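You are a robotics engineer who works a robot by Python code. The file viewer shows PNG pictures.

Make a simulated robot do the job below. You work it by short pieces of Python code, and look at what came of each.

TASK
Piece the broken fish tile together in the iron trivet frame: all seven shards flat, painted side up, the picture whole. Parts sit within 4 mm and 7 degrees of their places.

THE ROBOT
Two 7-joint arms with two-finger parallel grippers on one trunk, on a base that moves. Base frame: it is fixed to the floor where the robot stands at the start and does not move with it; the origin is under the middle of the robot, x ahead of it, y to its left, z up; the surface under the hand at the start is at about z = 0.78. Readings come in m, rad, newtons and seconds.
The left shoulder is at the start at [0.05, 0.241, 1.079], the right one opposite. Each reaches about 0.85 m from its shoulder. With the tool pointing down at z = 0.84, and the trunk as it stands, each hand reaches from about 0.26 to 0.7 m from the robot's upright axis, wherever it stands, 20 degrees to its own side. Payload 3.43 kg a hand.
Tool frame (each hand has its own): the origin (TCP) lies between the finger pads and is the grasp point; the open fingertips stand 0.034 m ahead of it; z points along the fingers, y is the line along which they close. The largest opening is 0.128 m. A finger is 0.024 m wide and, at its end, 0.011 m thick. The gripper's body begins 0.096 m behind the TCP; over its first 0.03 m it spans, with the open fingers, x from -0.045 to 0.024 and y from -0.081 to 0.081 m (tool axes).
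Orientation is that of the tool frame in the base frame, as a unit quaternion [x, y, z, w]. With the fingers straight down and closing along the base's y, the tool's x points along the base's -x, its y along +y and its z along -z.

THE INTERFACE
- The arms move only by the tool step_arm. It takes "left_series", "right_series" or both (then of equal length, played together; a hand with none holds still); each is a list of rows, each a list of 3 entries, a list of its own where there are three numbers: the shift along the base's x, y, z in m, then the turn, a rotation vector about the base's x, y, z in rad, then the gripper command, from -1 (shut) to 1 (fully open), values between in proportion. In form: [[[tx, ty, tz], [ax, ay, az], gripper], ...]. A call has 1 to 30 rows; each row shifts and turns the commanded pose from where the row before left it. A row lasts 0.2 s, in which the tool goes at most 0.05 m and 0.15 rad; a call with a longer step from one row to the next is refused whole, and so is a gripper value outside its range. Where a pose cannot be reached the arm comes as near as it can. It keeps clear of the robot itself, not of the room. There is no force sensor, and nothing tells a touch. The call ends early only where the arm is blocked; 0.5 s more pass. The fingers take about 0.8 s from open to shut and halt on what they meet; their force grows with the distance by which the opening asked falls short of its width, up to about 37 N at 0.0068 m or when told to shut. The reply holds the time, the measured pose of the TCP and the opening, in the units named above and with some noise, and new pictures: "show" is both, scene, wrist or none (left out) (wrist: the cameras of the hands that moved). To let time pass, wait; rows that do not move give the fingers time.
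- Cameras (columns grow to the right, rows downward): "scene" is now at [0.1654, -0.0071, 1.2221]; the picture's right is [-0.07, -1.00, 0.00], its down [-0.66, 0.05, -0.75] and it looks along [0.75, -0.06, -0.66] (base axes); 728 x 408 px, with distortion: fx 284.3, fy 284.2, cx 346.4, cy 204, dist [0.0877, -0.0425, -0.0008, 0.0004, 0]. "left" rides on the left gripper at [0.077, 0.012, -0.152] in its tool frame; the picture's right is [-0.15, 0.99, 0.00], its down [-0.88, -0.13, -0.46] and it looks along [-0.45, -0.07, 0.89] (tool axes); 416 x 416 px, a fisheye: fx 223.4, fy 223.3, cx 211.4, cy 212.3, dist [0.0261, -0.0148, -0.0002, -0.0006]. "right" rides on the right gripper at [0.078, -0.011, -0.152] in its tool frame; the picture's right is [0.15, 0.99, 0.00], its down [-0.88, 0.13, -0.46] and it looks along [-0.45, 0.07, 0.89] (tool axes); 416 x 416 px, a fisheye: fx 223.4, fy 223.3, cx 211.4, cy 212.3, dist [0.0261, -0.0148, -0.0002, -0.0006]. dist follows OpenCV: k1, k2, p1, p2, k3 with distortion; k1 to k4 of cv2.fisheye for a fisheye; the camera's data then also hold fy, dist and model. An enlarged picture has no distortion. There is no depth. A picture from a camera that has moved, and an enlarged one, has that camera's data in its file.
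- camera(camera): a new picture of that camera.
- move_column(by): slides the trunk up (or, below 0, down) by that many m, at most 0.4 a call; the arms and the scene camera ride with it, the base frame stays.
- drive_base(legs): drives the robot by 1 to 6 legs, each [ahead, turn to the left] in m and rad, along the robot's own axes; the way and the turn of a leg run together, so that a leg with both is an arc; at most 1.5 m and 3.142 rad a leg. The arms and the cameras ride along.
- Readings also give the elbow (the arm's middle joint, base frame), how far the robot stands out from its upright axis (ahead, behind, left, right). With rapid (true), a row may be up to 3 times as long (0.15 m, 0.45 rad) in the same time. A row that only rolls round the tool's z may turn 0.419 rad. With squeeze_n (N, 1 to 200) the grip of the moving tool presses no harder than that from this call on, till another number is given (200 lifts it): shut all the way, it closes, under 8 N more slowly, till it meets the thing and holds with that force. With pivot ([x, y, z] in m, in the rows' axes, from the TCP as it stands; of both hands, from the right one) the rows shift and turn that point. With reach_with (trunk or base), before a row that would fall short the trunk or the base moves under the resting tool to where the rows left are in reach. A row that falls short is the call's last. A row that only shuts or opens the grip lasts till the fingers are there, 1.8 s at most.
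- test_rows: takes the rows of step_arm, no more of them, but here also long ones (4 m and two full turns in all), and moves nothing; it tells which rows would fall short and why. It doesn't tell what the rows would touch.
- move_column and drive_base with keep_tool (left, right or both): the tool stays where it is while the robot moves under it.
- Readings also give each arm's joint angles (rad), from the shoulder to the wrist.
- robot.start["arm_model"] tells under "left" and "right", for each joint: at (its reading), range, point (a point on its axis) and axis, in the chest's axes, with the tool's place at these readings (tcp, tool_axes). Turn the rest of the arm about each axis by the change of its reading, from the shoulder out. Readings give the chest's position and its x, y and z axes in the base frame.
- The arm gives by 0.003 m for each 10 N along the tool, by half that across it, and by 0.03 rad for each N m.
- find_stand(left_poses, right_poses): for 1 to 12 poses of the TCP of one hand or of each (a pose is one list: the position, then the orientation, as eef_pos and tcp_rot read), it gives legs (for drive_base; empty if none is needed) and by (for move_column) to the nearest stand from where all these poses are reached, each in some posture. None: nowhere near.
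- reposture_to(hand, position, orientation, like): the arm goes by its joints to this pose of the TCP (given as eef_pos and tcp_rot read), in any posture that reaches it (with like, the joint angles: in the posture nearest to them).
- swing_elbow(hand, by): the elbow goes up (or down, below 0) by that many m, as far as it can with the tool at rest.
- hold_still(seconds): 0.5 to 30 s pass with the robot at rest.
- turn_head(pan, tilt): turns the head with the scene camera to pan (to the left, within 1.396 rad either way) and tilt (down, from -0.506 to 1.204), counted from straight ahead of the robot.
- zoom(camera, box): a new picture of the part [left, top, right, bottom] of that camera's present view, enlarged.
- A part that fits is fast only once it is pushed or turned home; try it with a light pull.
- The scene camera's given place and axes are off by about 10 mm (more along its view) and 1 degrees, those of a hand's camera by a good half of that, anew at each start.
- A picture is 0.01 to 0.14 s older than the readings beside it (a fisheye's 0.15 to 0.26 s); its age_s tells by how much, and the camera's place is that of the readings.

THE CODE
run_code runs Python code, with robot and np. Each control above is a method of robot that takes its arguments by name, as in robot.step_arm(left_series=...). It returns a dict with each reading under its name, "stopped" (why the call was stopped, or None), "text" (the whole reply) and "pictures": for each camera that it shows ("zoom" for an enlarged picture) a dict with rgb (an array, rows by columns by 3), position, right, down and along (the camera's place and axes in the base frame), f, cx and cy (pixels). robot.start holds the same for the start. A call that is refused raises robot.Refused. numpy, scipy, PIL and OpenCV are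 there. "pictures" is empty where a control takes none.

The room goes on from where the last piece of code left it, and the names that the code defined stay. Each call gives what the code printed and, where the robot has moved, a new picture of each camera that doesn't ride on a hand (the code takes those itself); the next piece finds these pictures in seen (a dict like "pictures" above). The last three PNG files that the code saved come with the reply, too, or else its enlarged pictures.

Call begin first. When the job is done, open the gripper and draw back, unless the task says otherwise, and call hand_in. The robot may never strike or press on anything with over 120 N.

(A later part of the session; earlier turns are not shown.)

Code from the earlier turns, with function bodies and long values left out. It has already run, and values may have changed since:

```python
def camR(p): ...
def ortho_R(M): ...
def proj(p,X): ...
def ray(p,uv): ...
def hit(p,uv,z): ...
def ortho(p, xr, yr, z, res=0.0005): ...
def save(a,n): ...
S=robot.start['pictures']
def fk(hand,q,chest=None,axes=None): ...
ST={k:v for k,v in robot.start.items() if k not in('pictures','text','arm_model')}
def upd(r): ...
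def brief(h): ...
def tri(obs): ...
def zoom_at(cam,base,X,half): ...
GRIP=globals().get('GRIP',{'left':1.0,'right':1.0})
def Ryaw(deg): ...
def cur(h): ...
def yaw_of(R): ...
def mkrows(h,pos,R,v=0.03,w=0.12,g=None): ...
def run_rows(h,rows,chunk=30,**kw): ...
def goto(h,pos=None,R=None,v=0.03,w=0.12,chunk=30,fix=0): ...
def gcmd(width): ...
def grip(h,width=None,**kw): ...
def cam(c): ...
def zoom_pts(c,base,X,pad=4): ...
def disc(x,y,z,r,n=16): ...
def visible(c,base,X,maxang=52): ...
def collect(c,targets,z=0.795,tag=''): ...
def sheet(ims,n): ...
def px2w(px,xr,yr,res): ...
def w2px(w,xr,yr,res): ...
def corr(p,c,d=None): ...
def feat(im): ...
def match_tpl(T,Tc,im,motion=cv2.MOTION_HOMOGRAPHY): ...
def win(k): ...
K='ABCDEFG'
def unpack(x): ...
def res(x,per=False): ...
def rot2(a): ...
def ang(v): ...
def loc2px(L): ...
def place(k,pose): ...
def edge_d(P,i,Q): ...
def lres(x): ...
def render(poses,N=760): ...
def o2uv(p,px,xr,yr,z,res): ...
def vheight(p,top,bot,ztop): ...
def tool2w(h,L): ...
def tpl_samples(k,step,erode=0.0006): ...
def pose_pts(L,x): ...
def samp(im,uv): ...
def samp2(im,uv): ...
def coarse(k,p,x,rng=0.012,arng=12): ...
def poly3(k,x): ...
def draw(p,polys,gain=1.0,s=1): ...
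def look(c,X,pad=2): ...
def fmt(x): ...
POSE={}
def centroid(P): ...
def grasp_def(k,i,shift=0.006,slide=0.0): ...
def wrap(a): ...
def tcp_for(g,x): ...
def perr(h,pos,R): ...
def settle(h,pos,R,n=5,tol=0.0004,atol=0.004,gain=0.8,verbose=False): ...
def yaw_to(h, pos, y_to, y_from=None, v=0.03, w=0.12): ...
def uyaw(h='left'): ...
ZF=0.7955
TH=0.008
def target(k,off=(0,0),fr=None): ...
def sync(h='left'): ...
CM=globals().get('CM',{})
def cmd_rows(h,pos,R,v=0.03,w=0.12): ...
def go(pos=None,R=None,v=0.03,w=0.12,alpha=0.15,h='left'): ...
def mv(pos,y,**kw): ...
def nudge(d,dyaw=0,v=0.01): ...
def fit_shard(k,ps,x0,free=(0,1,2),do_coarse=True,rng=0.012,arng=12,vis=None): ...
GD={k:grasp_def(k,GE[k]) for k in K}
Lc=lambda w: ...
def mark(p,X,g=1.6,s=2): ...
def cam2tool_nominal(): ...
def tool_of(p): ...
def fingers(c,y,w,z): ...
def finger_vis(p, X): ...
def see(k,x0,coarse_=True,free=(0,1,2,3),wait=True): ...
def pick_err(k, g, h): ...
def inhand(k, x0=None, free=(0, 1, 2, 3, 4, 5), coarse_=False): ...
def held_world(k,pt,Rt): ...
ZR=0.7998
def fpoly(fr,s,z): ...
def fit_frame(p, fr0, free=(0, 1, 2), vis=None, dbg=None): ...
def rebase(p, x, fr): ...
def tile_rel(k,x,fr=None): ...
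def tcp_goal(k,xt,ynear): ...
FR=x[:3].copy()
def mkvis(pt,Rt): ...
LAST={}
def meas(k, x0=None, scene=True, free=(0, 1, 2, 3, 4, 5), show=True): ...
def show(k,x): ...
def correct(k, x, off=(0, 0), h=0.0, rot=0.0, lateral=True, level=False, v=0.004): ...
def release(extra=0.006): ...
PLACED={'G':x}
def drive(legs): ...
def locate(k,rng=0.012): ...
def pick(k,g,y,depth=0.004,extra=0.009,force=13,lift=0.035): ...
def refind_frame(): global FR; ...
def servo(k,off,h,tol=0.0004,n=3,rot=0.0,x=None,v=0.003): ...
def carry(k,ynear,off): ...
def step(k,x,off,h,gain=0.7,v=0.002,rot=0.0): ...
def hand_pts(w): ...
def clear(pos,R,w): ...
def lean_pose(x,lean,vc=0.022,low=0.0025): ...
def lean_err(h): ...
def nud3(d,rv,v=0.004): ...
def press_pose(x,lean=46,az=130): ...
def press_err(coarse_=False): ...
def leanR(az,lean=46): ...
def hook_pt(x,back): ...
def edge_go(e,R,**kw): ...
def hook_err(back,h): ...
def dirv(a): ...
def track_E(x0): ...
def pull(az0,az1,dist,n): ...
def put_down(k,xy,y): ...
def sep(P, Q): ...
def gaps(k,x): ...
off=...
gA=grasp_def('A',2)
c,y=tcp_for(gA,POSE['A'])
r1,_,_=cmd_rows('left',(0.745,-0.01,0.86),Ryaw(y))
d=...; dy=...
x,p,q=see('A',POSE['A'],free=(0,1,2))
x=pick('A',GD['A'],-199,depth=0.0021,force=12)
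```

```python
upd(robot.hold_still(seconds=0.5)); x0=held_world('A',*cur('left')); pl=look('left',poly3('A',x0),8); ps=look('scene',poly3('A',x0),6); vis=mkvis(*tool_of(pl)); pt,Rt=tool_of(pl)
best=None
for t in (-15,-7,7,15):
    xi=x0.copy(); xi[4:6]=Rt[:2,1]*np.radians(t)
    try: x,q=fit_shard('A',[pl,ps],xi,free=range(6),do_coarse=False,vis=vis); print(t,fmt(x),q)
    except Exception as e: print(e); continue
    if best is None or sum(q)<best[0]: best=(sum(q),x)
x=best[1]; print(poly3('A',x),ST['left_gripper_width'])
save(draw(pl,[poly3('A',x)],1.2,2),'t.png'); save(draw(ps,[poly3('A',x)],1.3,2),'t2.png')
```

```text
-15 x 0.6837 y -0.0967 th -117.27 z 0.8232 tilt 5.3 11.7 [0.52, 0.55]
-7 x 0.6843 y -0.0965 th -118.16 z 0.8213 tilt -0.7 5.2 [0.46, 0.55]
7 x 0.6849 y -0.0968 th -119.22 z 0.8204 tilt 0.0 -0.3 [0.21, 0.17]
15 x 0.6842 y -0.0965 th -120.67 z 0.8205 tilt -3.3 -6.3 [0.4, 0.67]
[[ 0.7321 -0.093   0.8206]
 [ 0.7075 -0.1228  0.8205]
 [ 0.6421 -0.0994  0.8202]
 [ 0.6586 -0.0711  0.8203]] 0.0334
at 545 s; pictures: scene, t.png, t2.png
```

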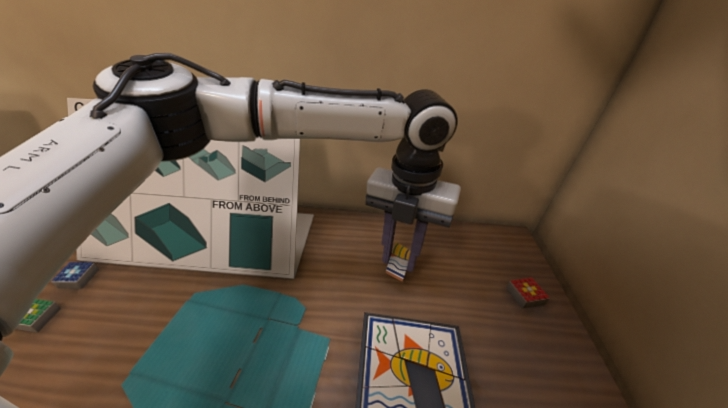

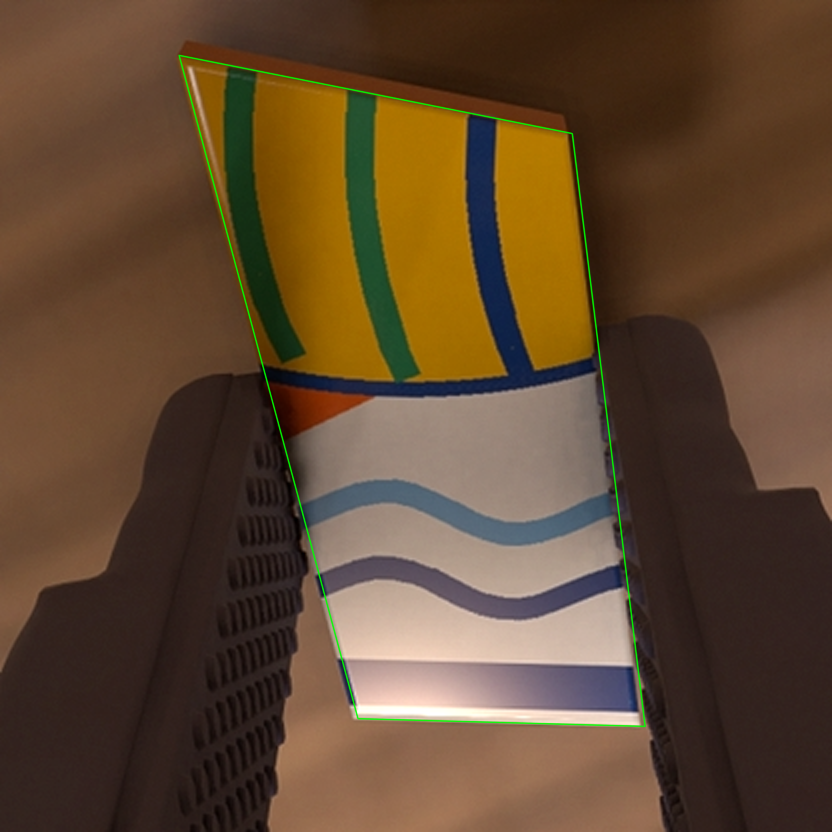

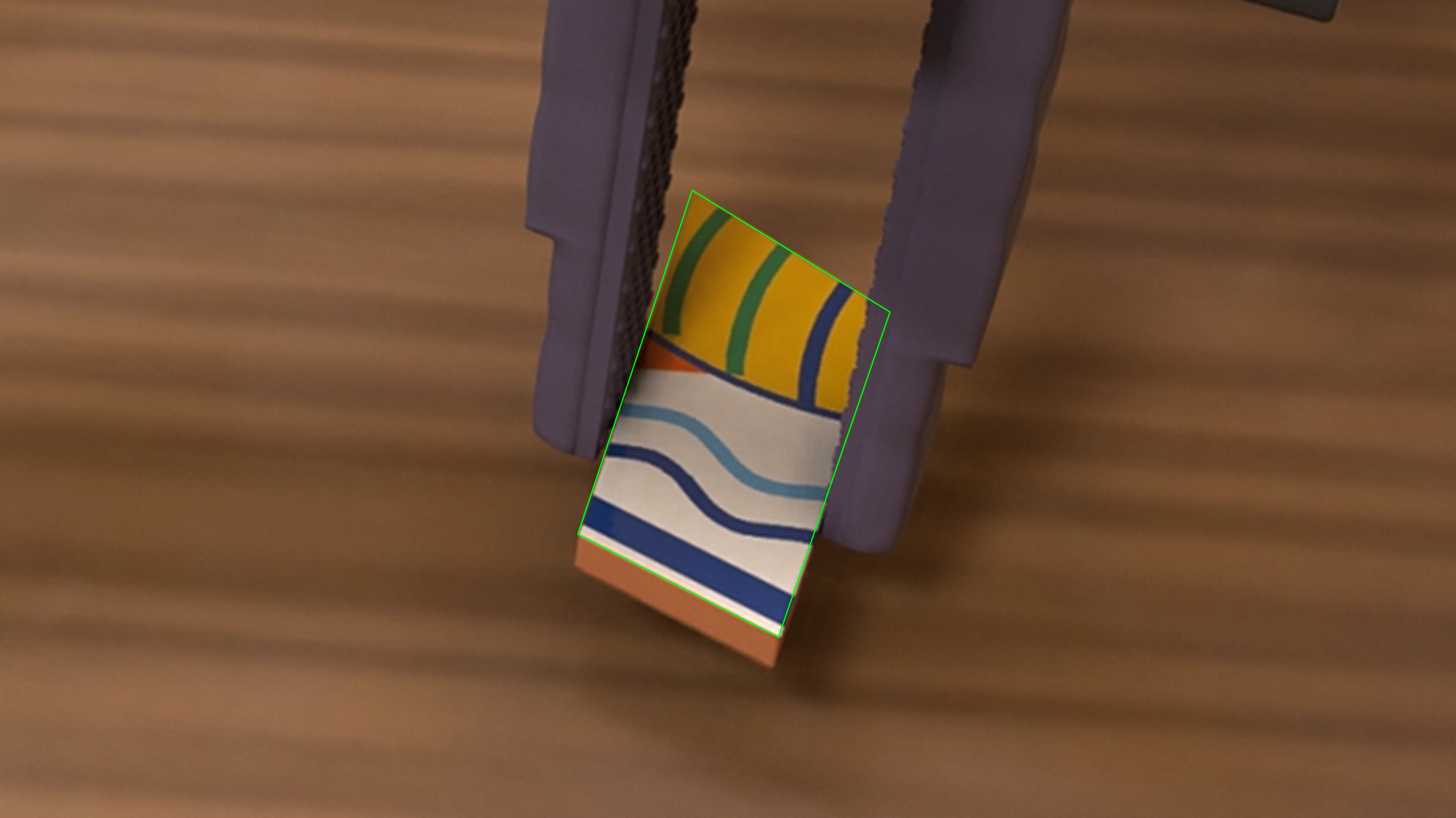

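```python
upd(robot.turn_head(pan=-0.05,tilt=1.03)); refind_frame()
off=(0.0,-0.0003)
carry('A',-173,off)
x=meas('A'); x=step('A',x,off,0.011,gain=0.8); x=step('A',x,off,0.011,gain=0.6); print(gaps('A',x)); show('A',x)
```

```text
frame [ 0.5077 -0.1038 -1.6387] moved [-0.1 -0.   0.2] ([69, 30, 0, 69], 0.08)
left pos [0.4712, -0.1173, 0.8549] yaw -173.7 z [-0.004 -0.    -1.   ] w 0.0334 q [1.78, 0.279, -1.728, 1.997, 1.719, -1.398, -0.949] elb [0.6001, 0.1511, 1.1382] out [0.614, 0.28, 0.363, 0.307] base [0.1618, -0.0011, -0.396] chest [0.163, -0.001, 1.0799]
  A uv [ 0.33 -0.17] rot -0.15 dz 21.8 tilt [-0.3  0.3] [0.14, 0.23] | tipz 0.8225 frame [ 2.2  0.3 -0.1 -0.3] ([20, 30, 12, 69], 0.07) ([0, 13, 0, 17], 0.09)
  A uv [ 0.63 -0.07] rot -0.18 dz 10.7 tilt [-0.2  0.3] [0.14, 0.21] | tipz 0.8114 frame [ 2.2 -0.3 -1.3 -1. ] ([21, 30, 32, 69], 0.09) ([0, 11, 0, 14], 0.08)
  A uv [ 0.34 -0.87] rot 0.28 dz 10.6 tilt [-0.3  0.3] [0.14, 0.2] | tipz 0.8112 frame [ 0.5  0.6 -0.4  0.1] ([22, 30, 31, 69], 0.07) ([0, 12, 0, 11], 0.1)
{'G': 1.7, 'C': 1.3, 'D': 1.9, 'E': 1.9, 'B': 3.0, 'rim': -0.1}
at 554 s; pictures: scene, t.png, t2.png
```

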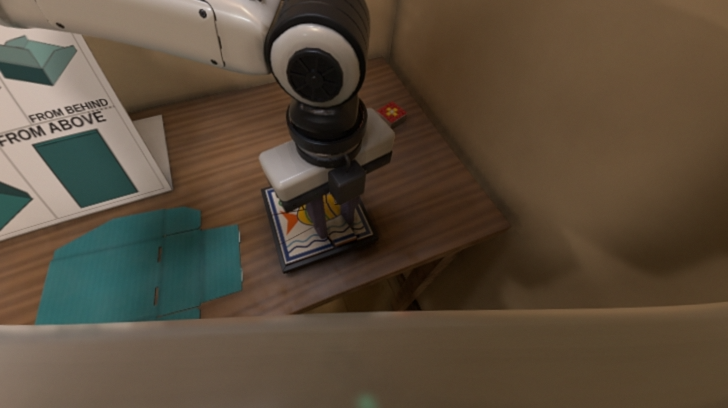

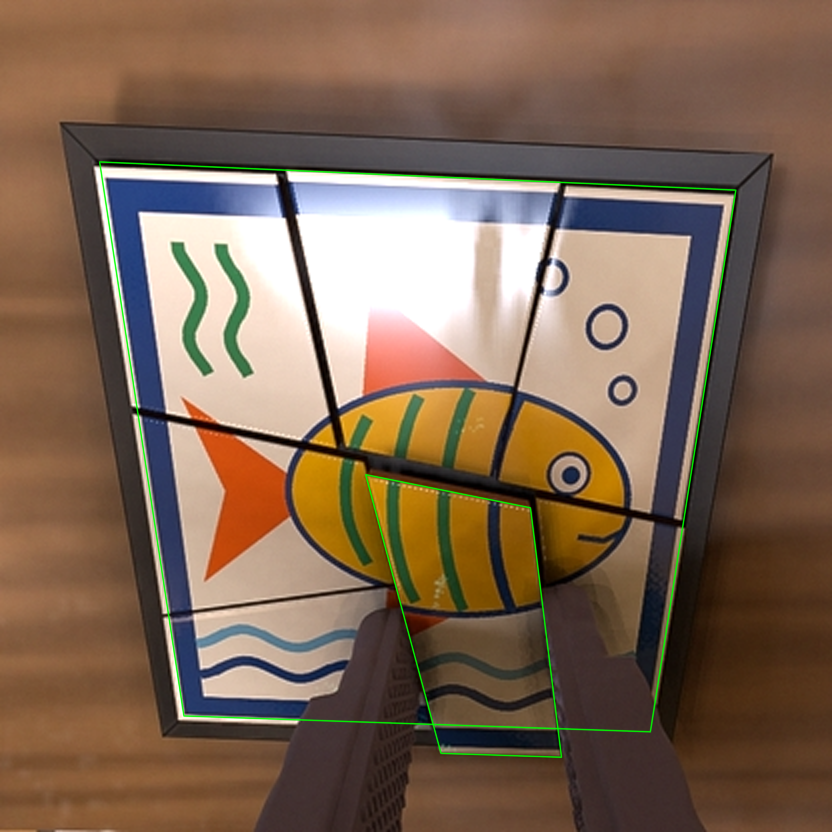

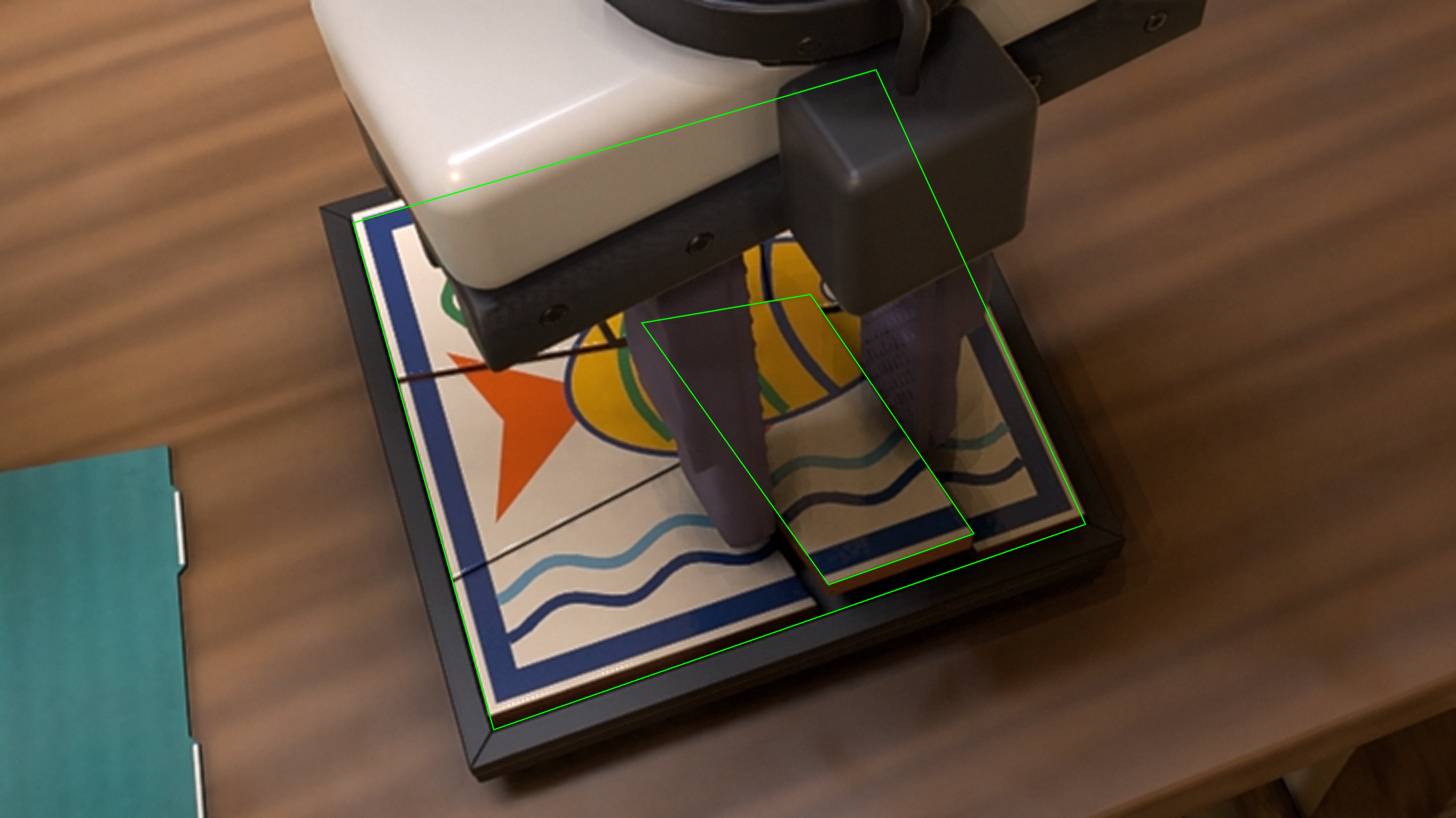

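```python
x=step('A',x,(0.0,-0.0004),0.007,gain=0.6); print(gaps('A',x))
x=step('A',x,(0.0,0.0001),0.005,gain=0.7); print(gaps('A',x))
show('A',x)
```

```text
A uv [-0.62 -0.49] rot 0.31 dz 6.6 tilt [-0.5  0.2] [0.14, 0.21] | tipz 0.8073 frame [-0.2  0.2 -0.4 -1.2] ([22, 32, 15, 69], 0.08) ([0, 11, 0, 13], 0.07)
{'G': 0.9, 'C': 2.1, 'D': 1.7, 'E': 1.1, 'B': 2.7, 'rim': 0.3}
  A uv [-0.24  0.47] rot -0.22 dz 5.5 tilt [-0.5  0.3] [0.14, 0.22] | tipz 0.8062 frame [ 0.7 -0.6 -1.3 -0.9] ([21, 31, 14, 69], 0.08) ([0, 12, 0, 11], 0.13)
{'G': 1.9, 'C': 1.9, 'D': 0.7, 'E': 1.8, 'B': 1.5, 'rim': 1.2}
at 556 s; pictures: scene, t.png, t2.png
```

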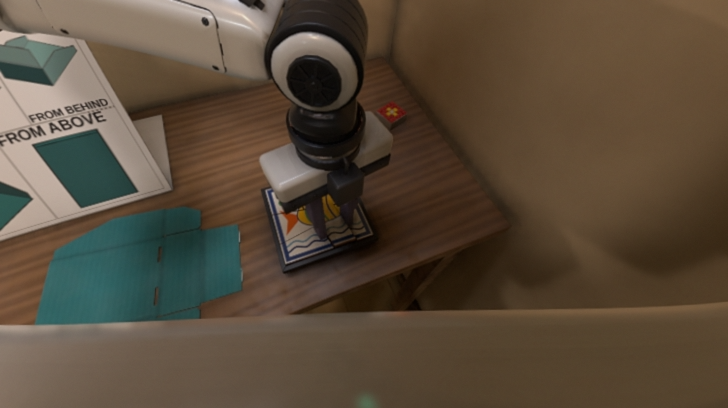

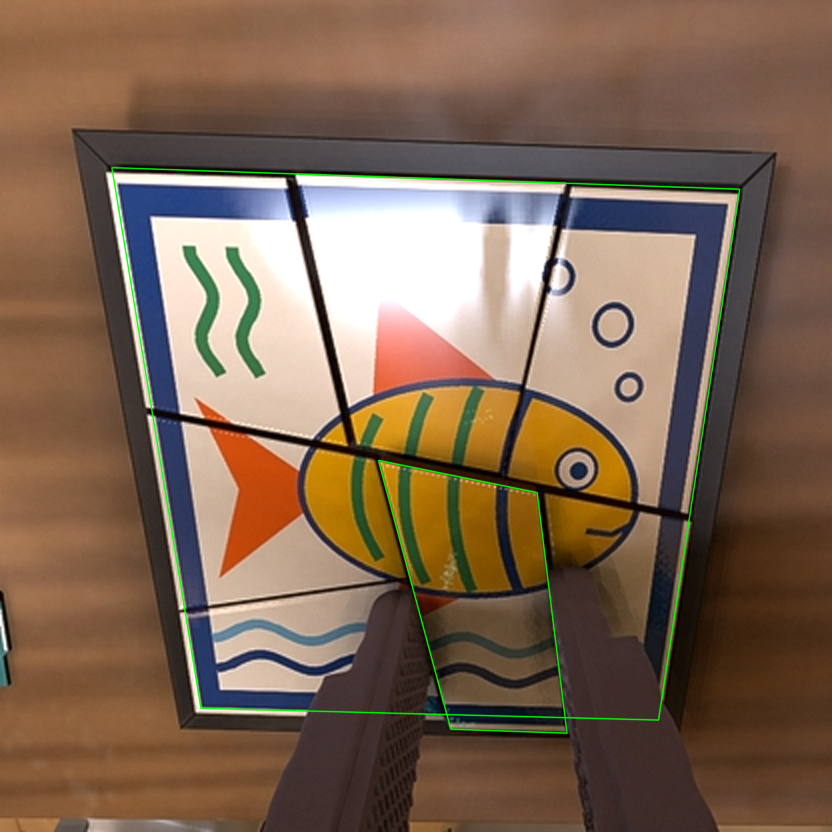

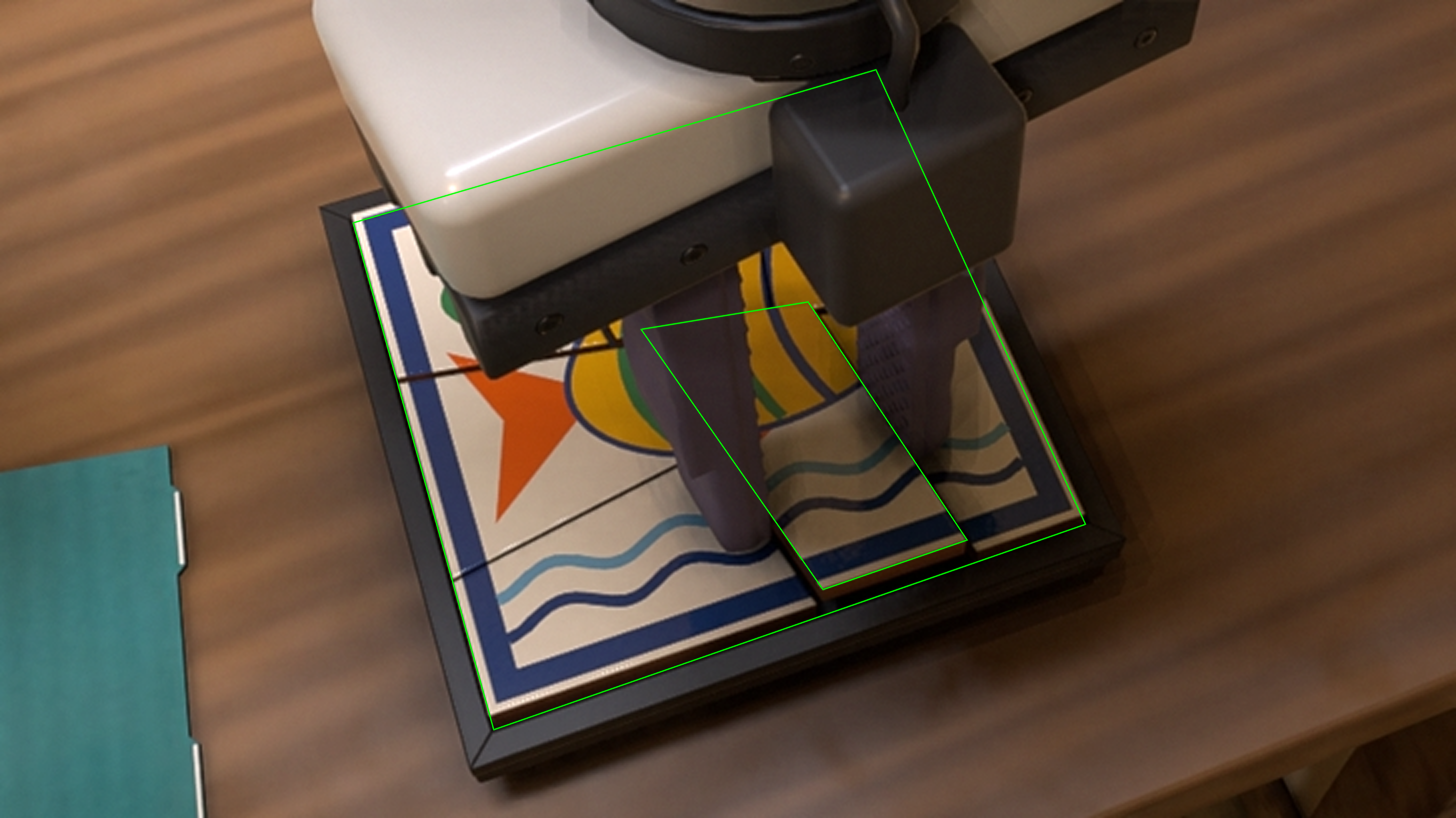

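```python
print(release(0.004)); nudge([0,0,0.03],v=0.006); x=np.r_[x[:3],ZF+TH,0,0]; PLACED['A']=meas('A',x)
mv((0.53,-0.1,0.91),-120); GRIP['left']=1.0; mv((0.58,-0.1,0.9),-4)
for k in K: PLACED[k]=meas(k,np.r_[PLACED[k][:3],ZF+TH,0,0])
save(draw(LAST['pl'],[],1.2,2),'t.png'); save(draw(LAST['ps'],[],1.2,2),'t2.png')
```

```text
0.0373
  A uv [-0.43  0.36] rot -0.36 dz 0.0 tilt [-0.2 -0.2] [0.12, 0.11] | tipz 0.8363 frame [ 1.5  0.2 -0.3 -0.8] ([18, 27, 31, 69], 0.07) ([0, 14, 0, 22], 0.09)
  A uv [-0.25  0.37] rot -0.53 dz -0.2 tilt [0.2 0.1] [0.25, 0.08] | tipz 0.8662 frame [ 1.3 -0.2 -0.8 -1. ] ([8, 52, 69, 68], 0.06) ([69, 15, 0, 67], 0.06)
  B uv [0.07 0.63] rot -0.22 dz 0.2 tilt [ 0.  -0.1] [0.13, 0.05] | tipz 0.8662 frame [ 1.3 -0.1  0.1 -1.1] ([3, 56, 69, 69], 0.05) ([69, 15, 0, 67], 0.06)
  C uv [ 0.53 -0.56] rot -0.22 dz -0.1 tilt [1.2 0.3] [0.1, 0.16] | tipz 0.8662 frame [ 1.3 -0.2  0.1 -1.1] ([3, 55, 69, 69], 0.05) ([69, 15, 0, 66], 0.07)
  D uv [-0.2  -0.18] rot -0.09 dz 0.3 tilt [0.5 0.1] [0.14, 0.12] | tipz 0.8662 frame [ 1.3 -0.1  0.3 -1.1] ([9, 49, 69, 66], 0.06) ([69, 15, 0, 67], 0.07)
  E uv [-0.62  0.21] rot -0.29 dz -0.3 tilt [-0.  -0.5] [0.17, 0.12] | tipz 0.8662 frame [ 1.3 -0.2  0.2 -1.1] ([9, 49, 69, 67], 0.05) ([69, 15, 0, 66], 0.07)
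  F uv [-0.3  -0.21] rot 0.05 dz 0.3 tilt [0.6 0. ] [0.14, 0.09] | tipz 0.8661 frame [ 1.3 -0.2  0.3 -1.1] ([10, 51, 69, 66], 0.05) ([69, 14, 0, 67], 0.07)
  G uv [-0.31 -0.68] rot -0.24 dz 0.4 tilt [0.2 0.7] [0.23, 0.05] | tipz 0.8662 frame [ 1.3 -0.1  0.2 -1.1] ([7, 49, 69, 67], 0.05) ([69, 14, 0, 67], 0.06)
at 568 s; pictures: scene, t.png, t2.png
```

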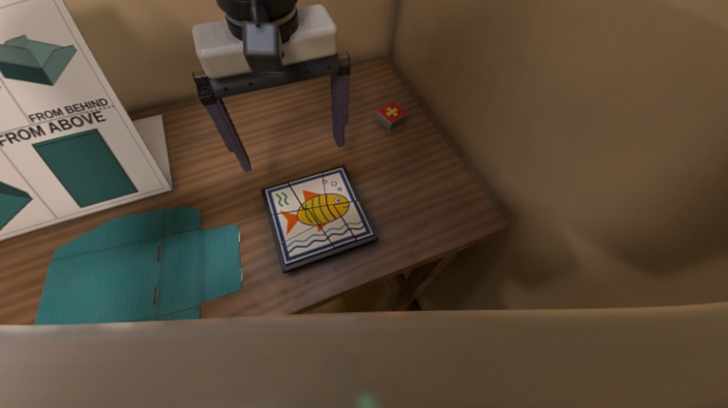

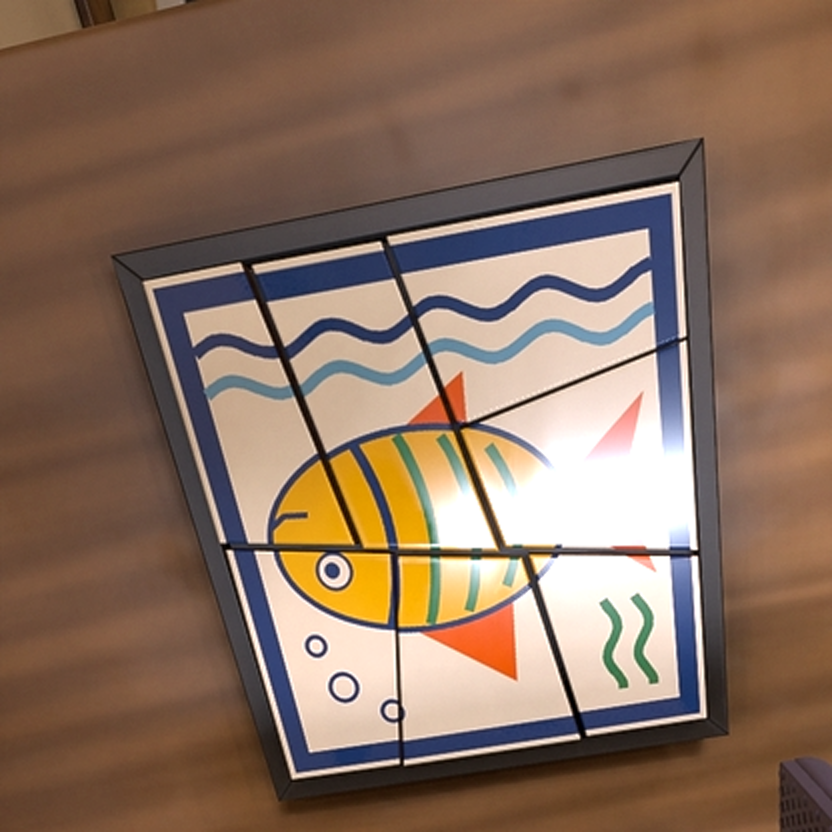

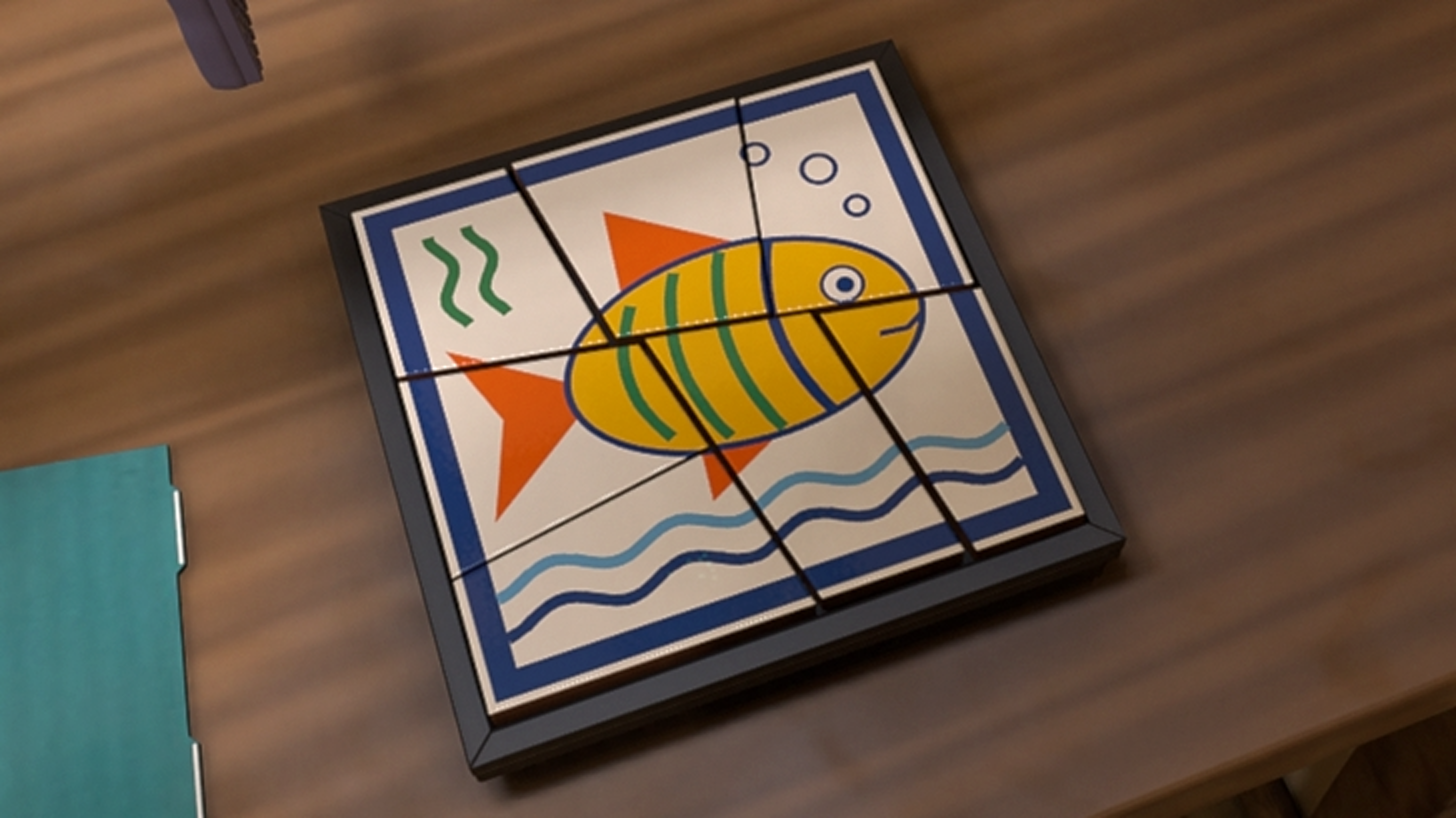

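```python
mv((0.56,-0.05,1.02),-60)
drive([[0,0.396]]); drive([[-0.12,0]])
mv((0.42,0.26,1.06),0); upd(robot.turn_head(pan=-0.15,tilt=0.72)); upd(robot.hold_still(seconds=5))
refind_frame()
for k in K:
    p=look('scene',poly3(k,target(k)),4); x,q=fit_shard(k,p,target(k),do_coarse=False); e,da,dz=tile_rel(k,x); print(k,e.round(2),'rot %.2f'%da,q)
p=look('scene',fpoly(FR,0.16,ZR),2); save(draw(p,[],1.2,2),'t.png')
sc=corr(cam('scene'),'scene'); s0=corr(S['scene'],'scene')
save(np.vstack([ortho(s0,(0.36,0.88),(-0.42,0.56),0.785,0.001),ortho(sc,(0.36,0.88),(-0.42,0.56),0.785,0.001)]),'t2.png'); brief('left'); brief('right')
```

```text
left pos [0.5494, 0.0994, 1.018] yaw -38.3 z [ 0.003  0.003 -1.   ] w 0.1281 q [2.155, 0.548, -1.695, 1.838, 2.096, -1.623, 0.618] elb [0.4471, 0.3798, 1.2252] out [0.614, 0.28, 0.445, 0.307] base [0.1621, -0.0013, -0.015] chest [0.1636, -0.0007, 1.0787]
left pos [0.4308, 0.103, 1.0186] yaw -38.2 z [ 0.003  0.003 -1.   ] w 0.1281 q [2.155, 0.548, -1.695, 1.838, 2.096, -1.623, 0.618] elb [0.3273, 0.3825, 1.2309] out [0.614, 0.28, 0.445, 0.307] base [0.0425, 0.001, -0.012] chest [0.0432, 0.0007, 1.0806]
  frame [ 0.5078 -0.1039 -1.6387] moved [ 0.2 -0.1 -0. ] ([69, 69, 0, 0], 0.05)
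A [-0.41  0.51] rot -0.57 [0.06]
B [0.15 1.12] rot -0.28 [0.05]
C [ 0.49 -0.32] rot -0.16 [0.06]
D [-0.05  0.33] rot -0.21 [0.06]
E [-0.79  0.39] rot -0.35 [0.1]
F [-0.42  0.3 ] rot -0.11 [0.08]
G [-0.55 -0.19] rot -0.25 [0.05]
left pos [0.4188, 0.2587, 1.0596] yaw -0.0 z [ 0.     0.002 -1.   ] w 0.1281 q [2.318, 0.97, -1.766, 1.89, 2.108, -1.841, 0.965] elb [0.2443, 0.4837, 1.2071] out [0.614, 0.28, 0.552, 0.307] base [0.0413, 0.0007, -0.015] chest [0.0431, 0.0007, 1.0812]
right pos [0.5969, 0.0184, 1.434] yaw -69.3 z [ 0.861  0.343 -0.377] w 0.1283 q [2.826, 0.024, -2.227, 0.908, -0.719, 0.918, -1.115] elb [0.1976, -0.2341, 1.3708] out [0.614, 0.28, 0.552, 0.307] base [0.0413, 0.0007, -0.015] chest [0.0431, 0.0007, 1.0812]
at 583 s; pictures: scene, t.png, t2.png
```

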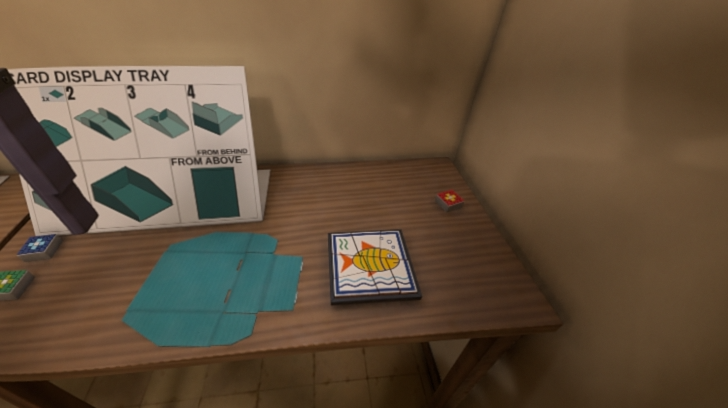

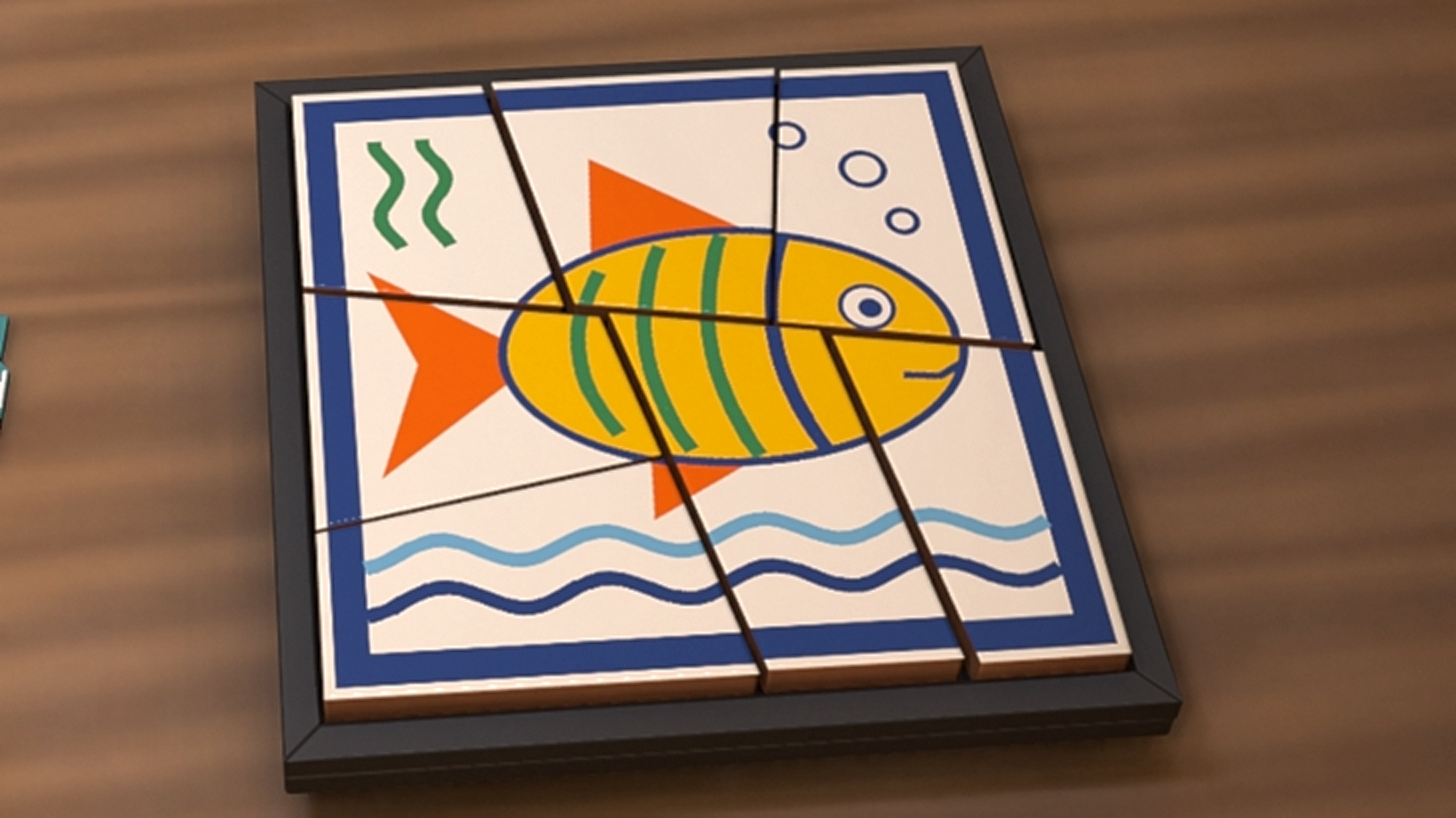

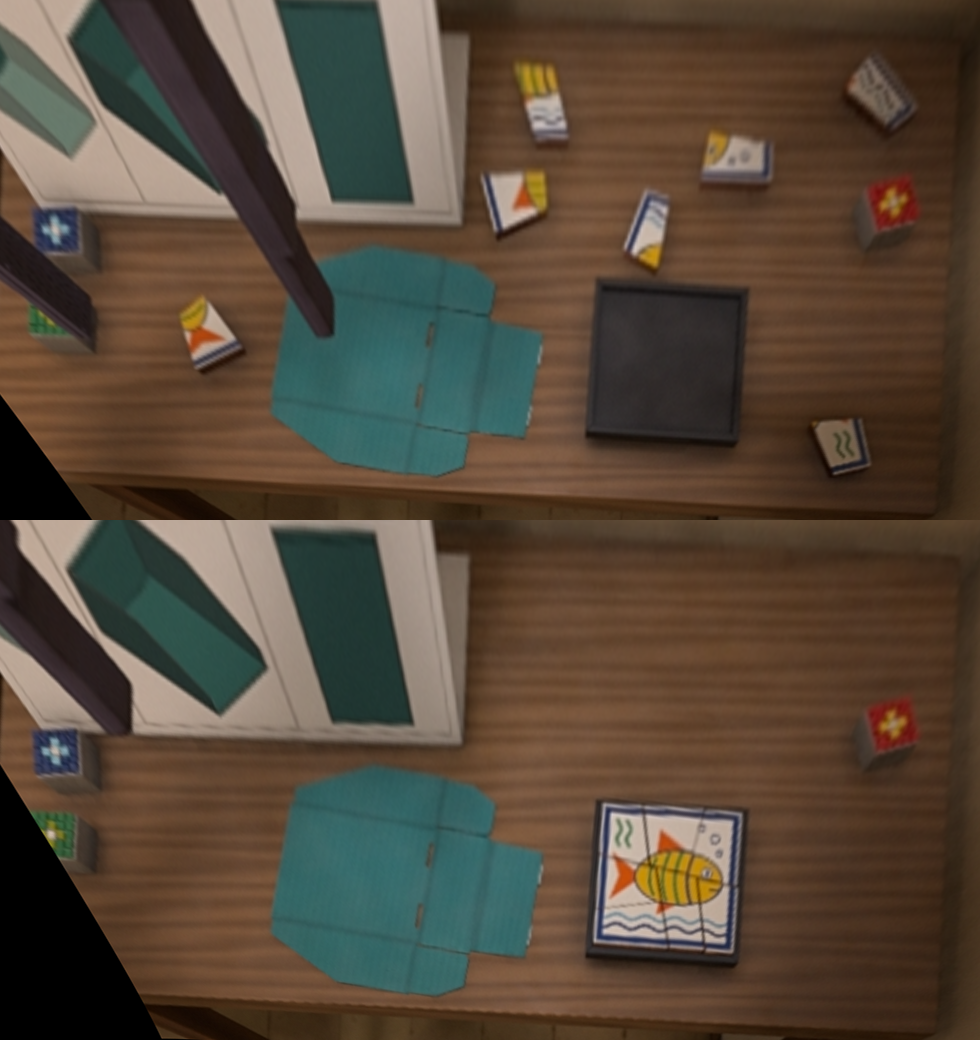

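Request:
hand_in()

```text
Handed in.
```

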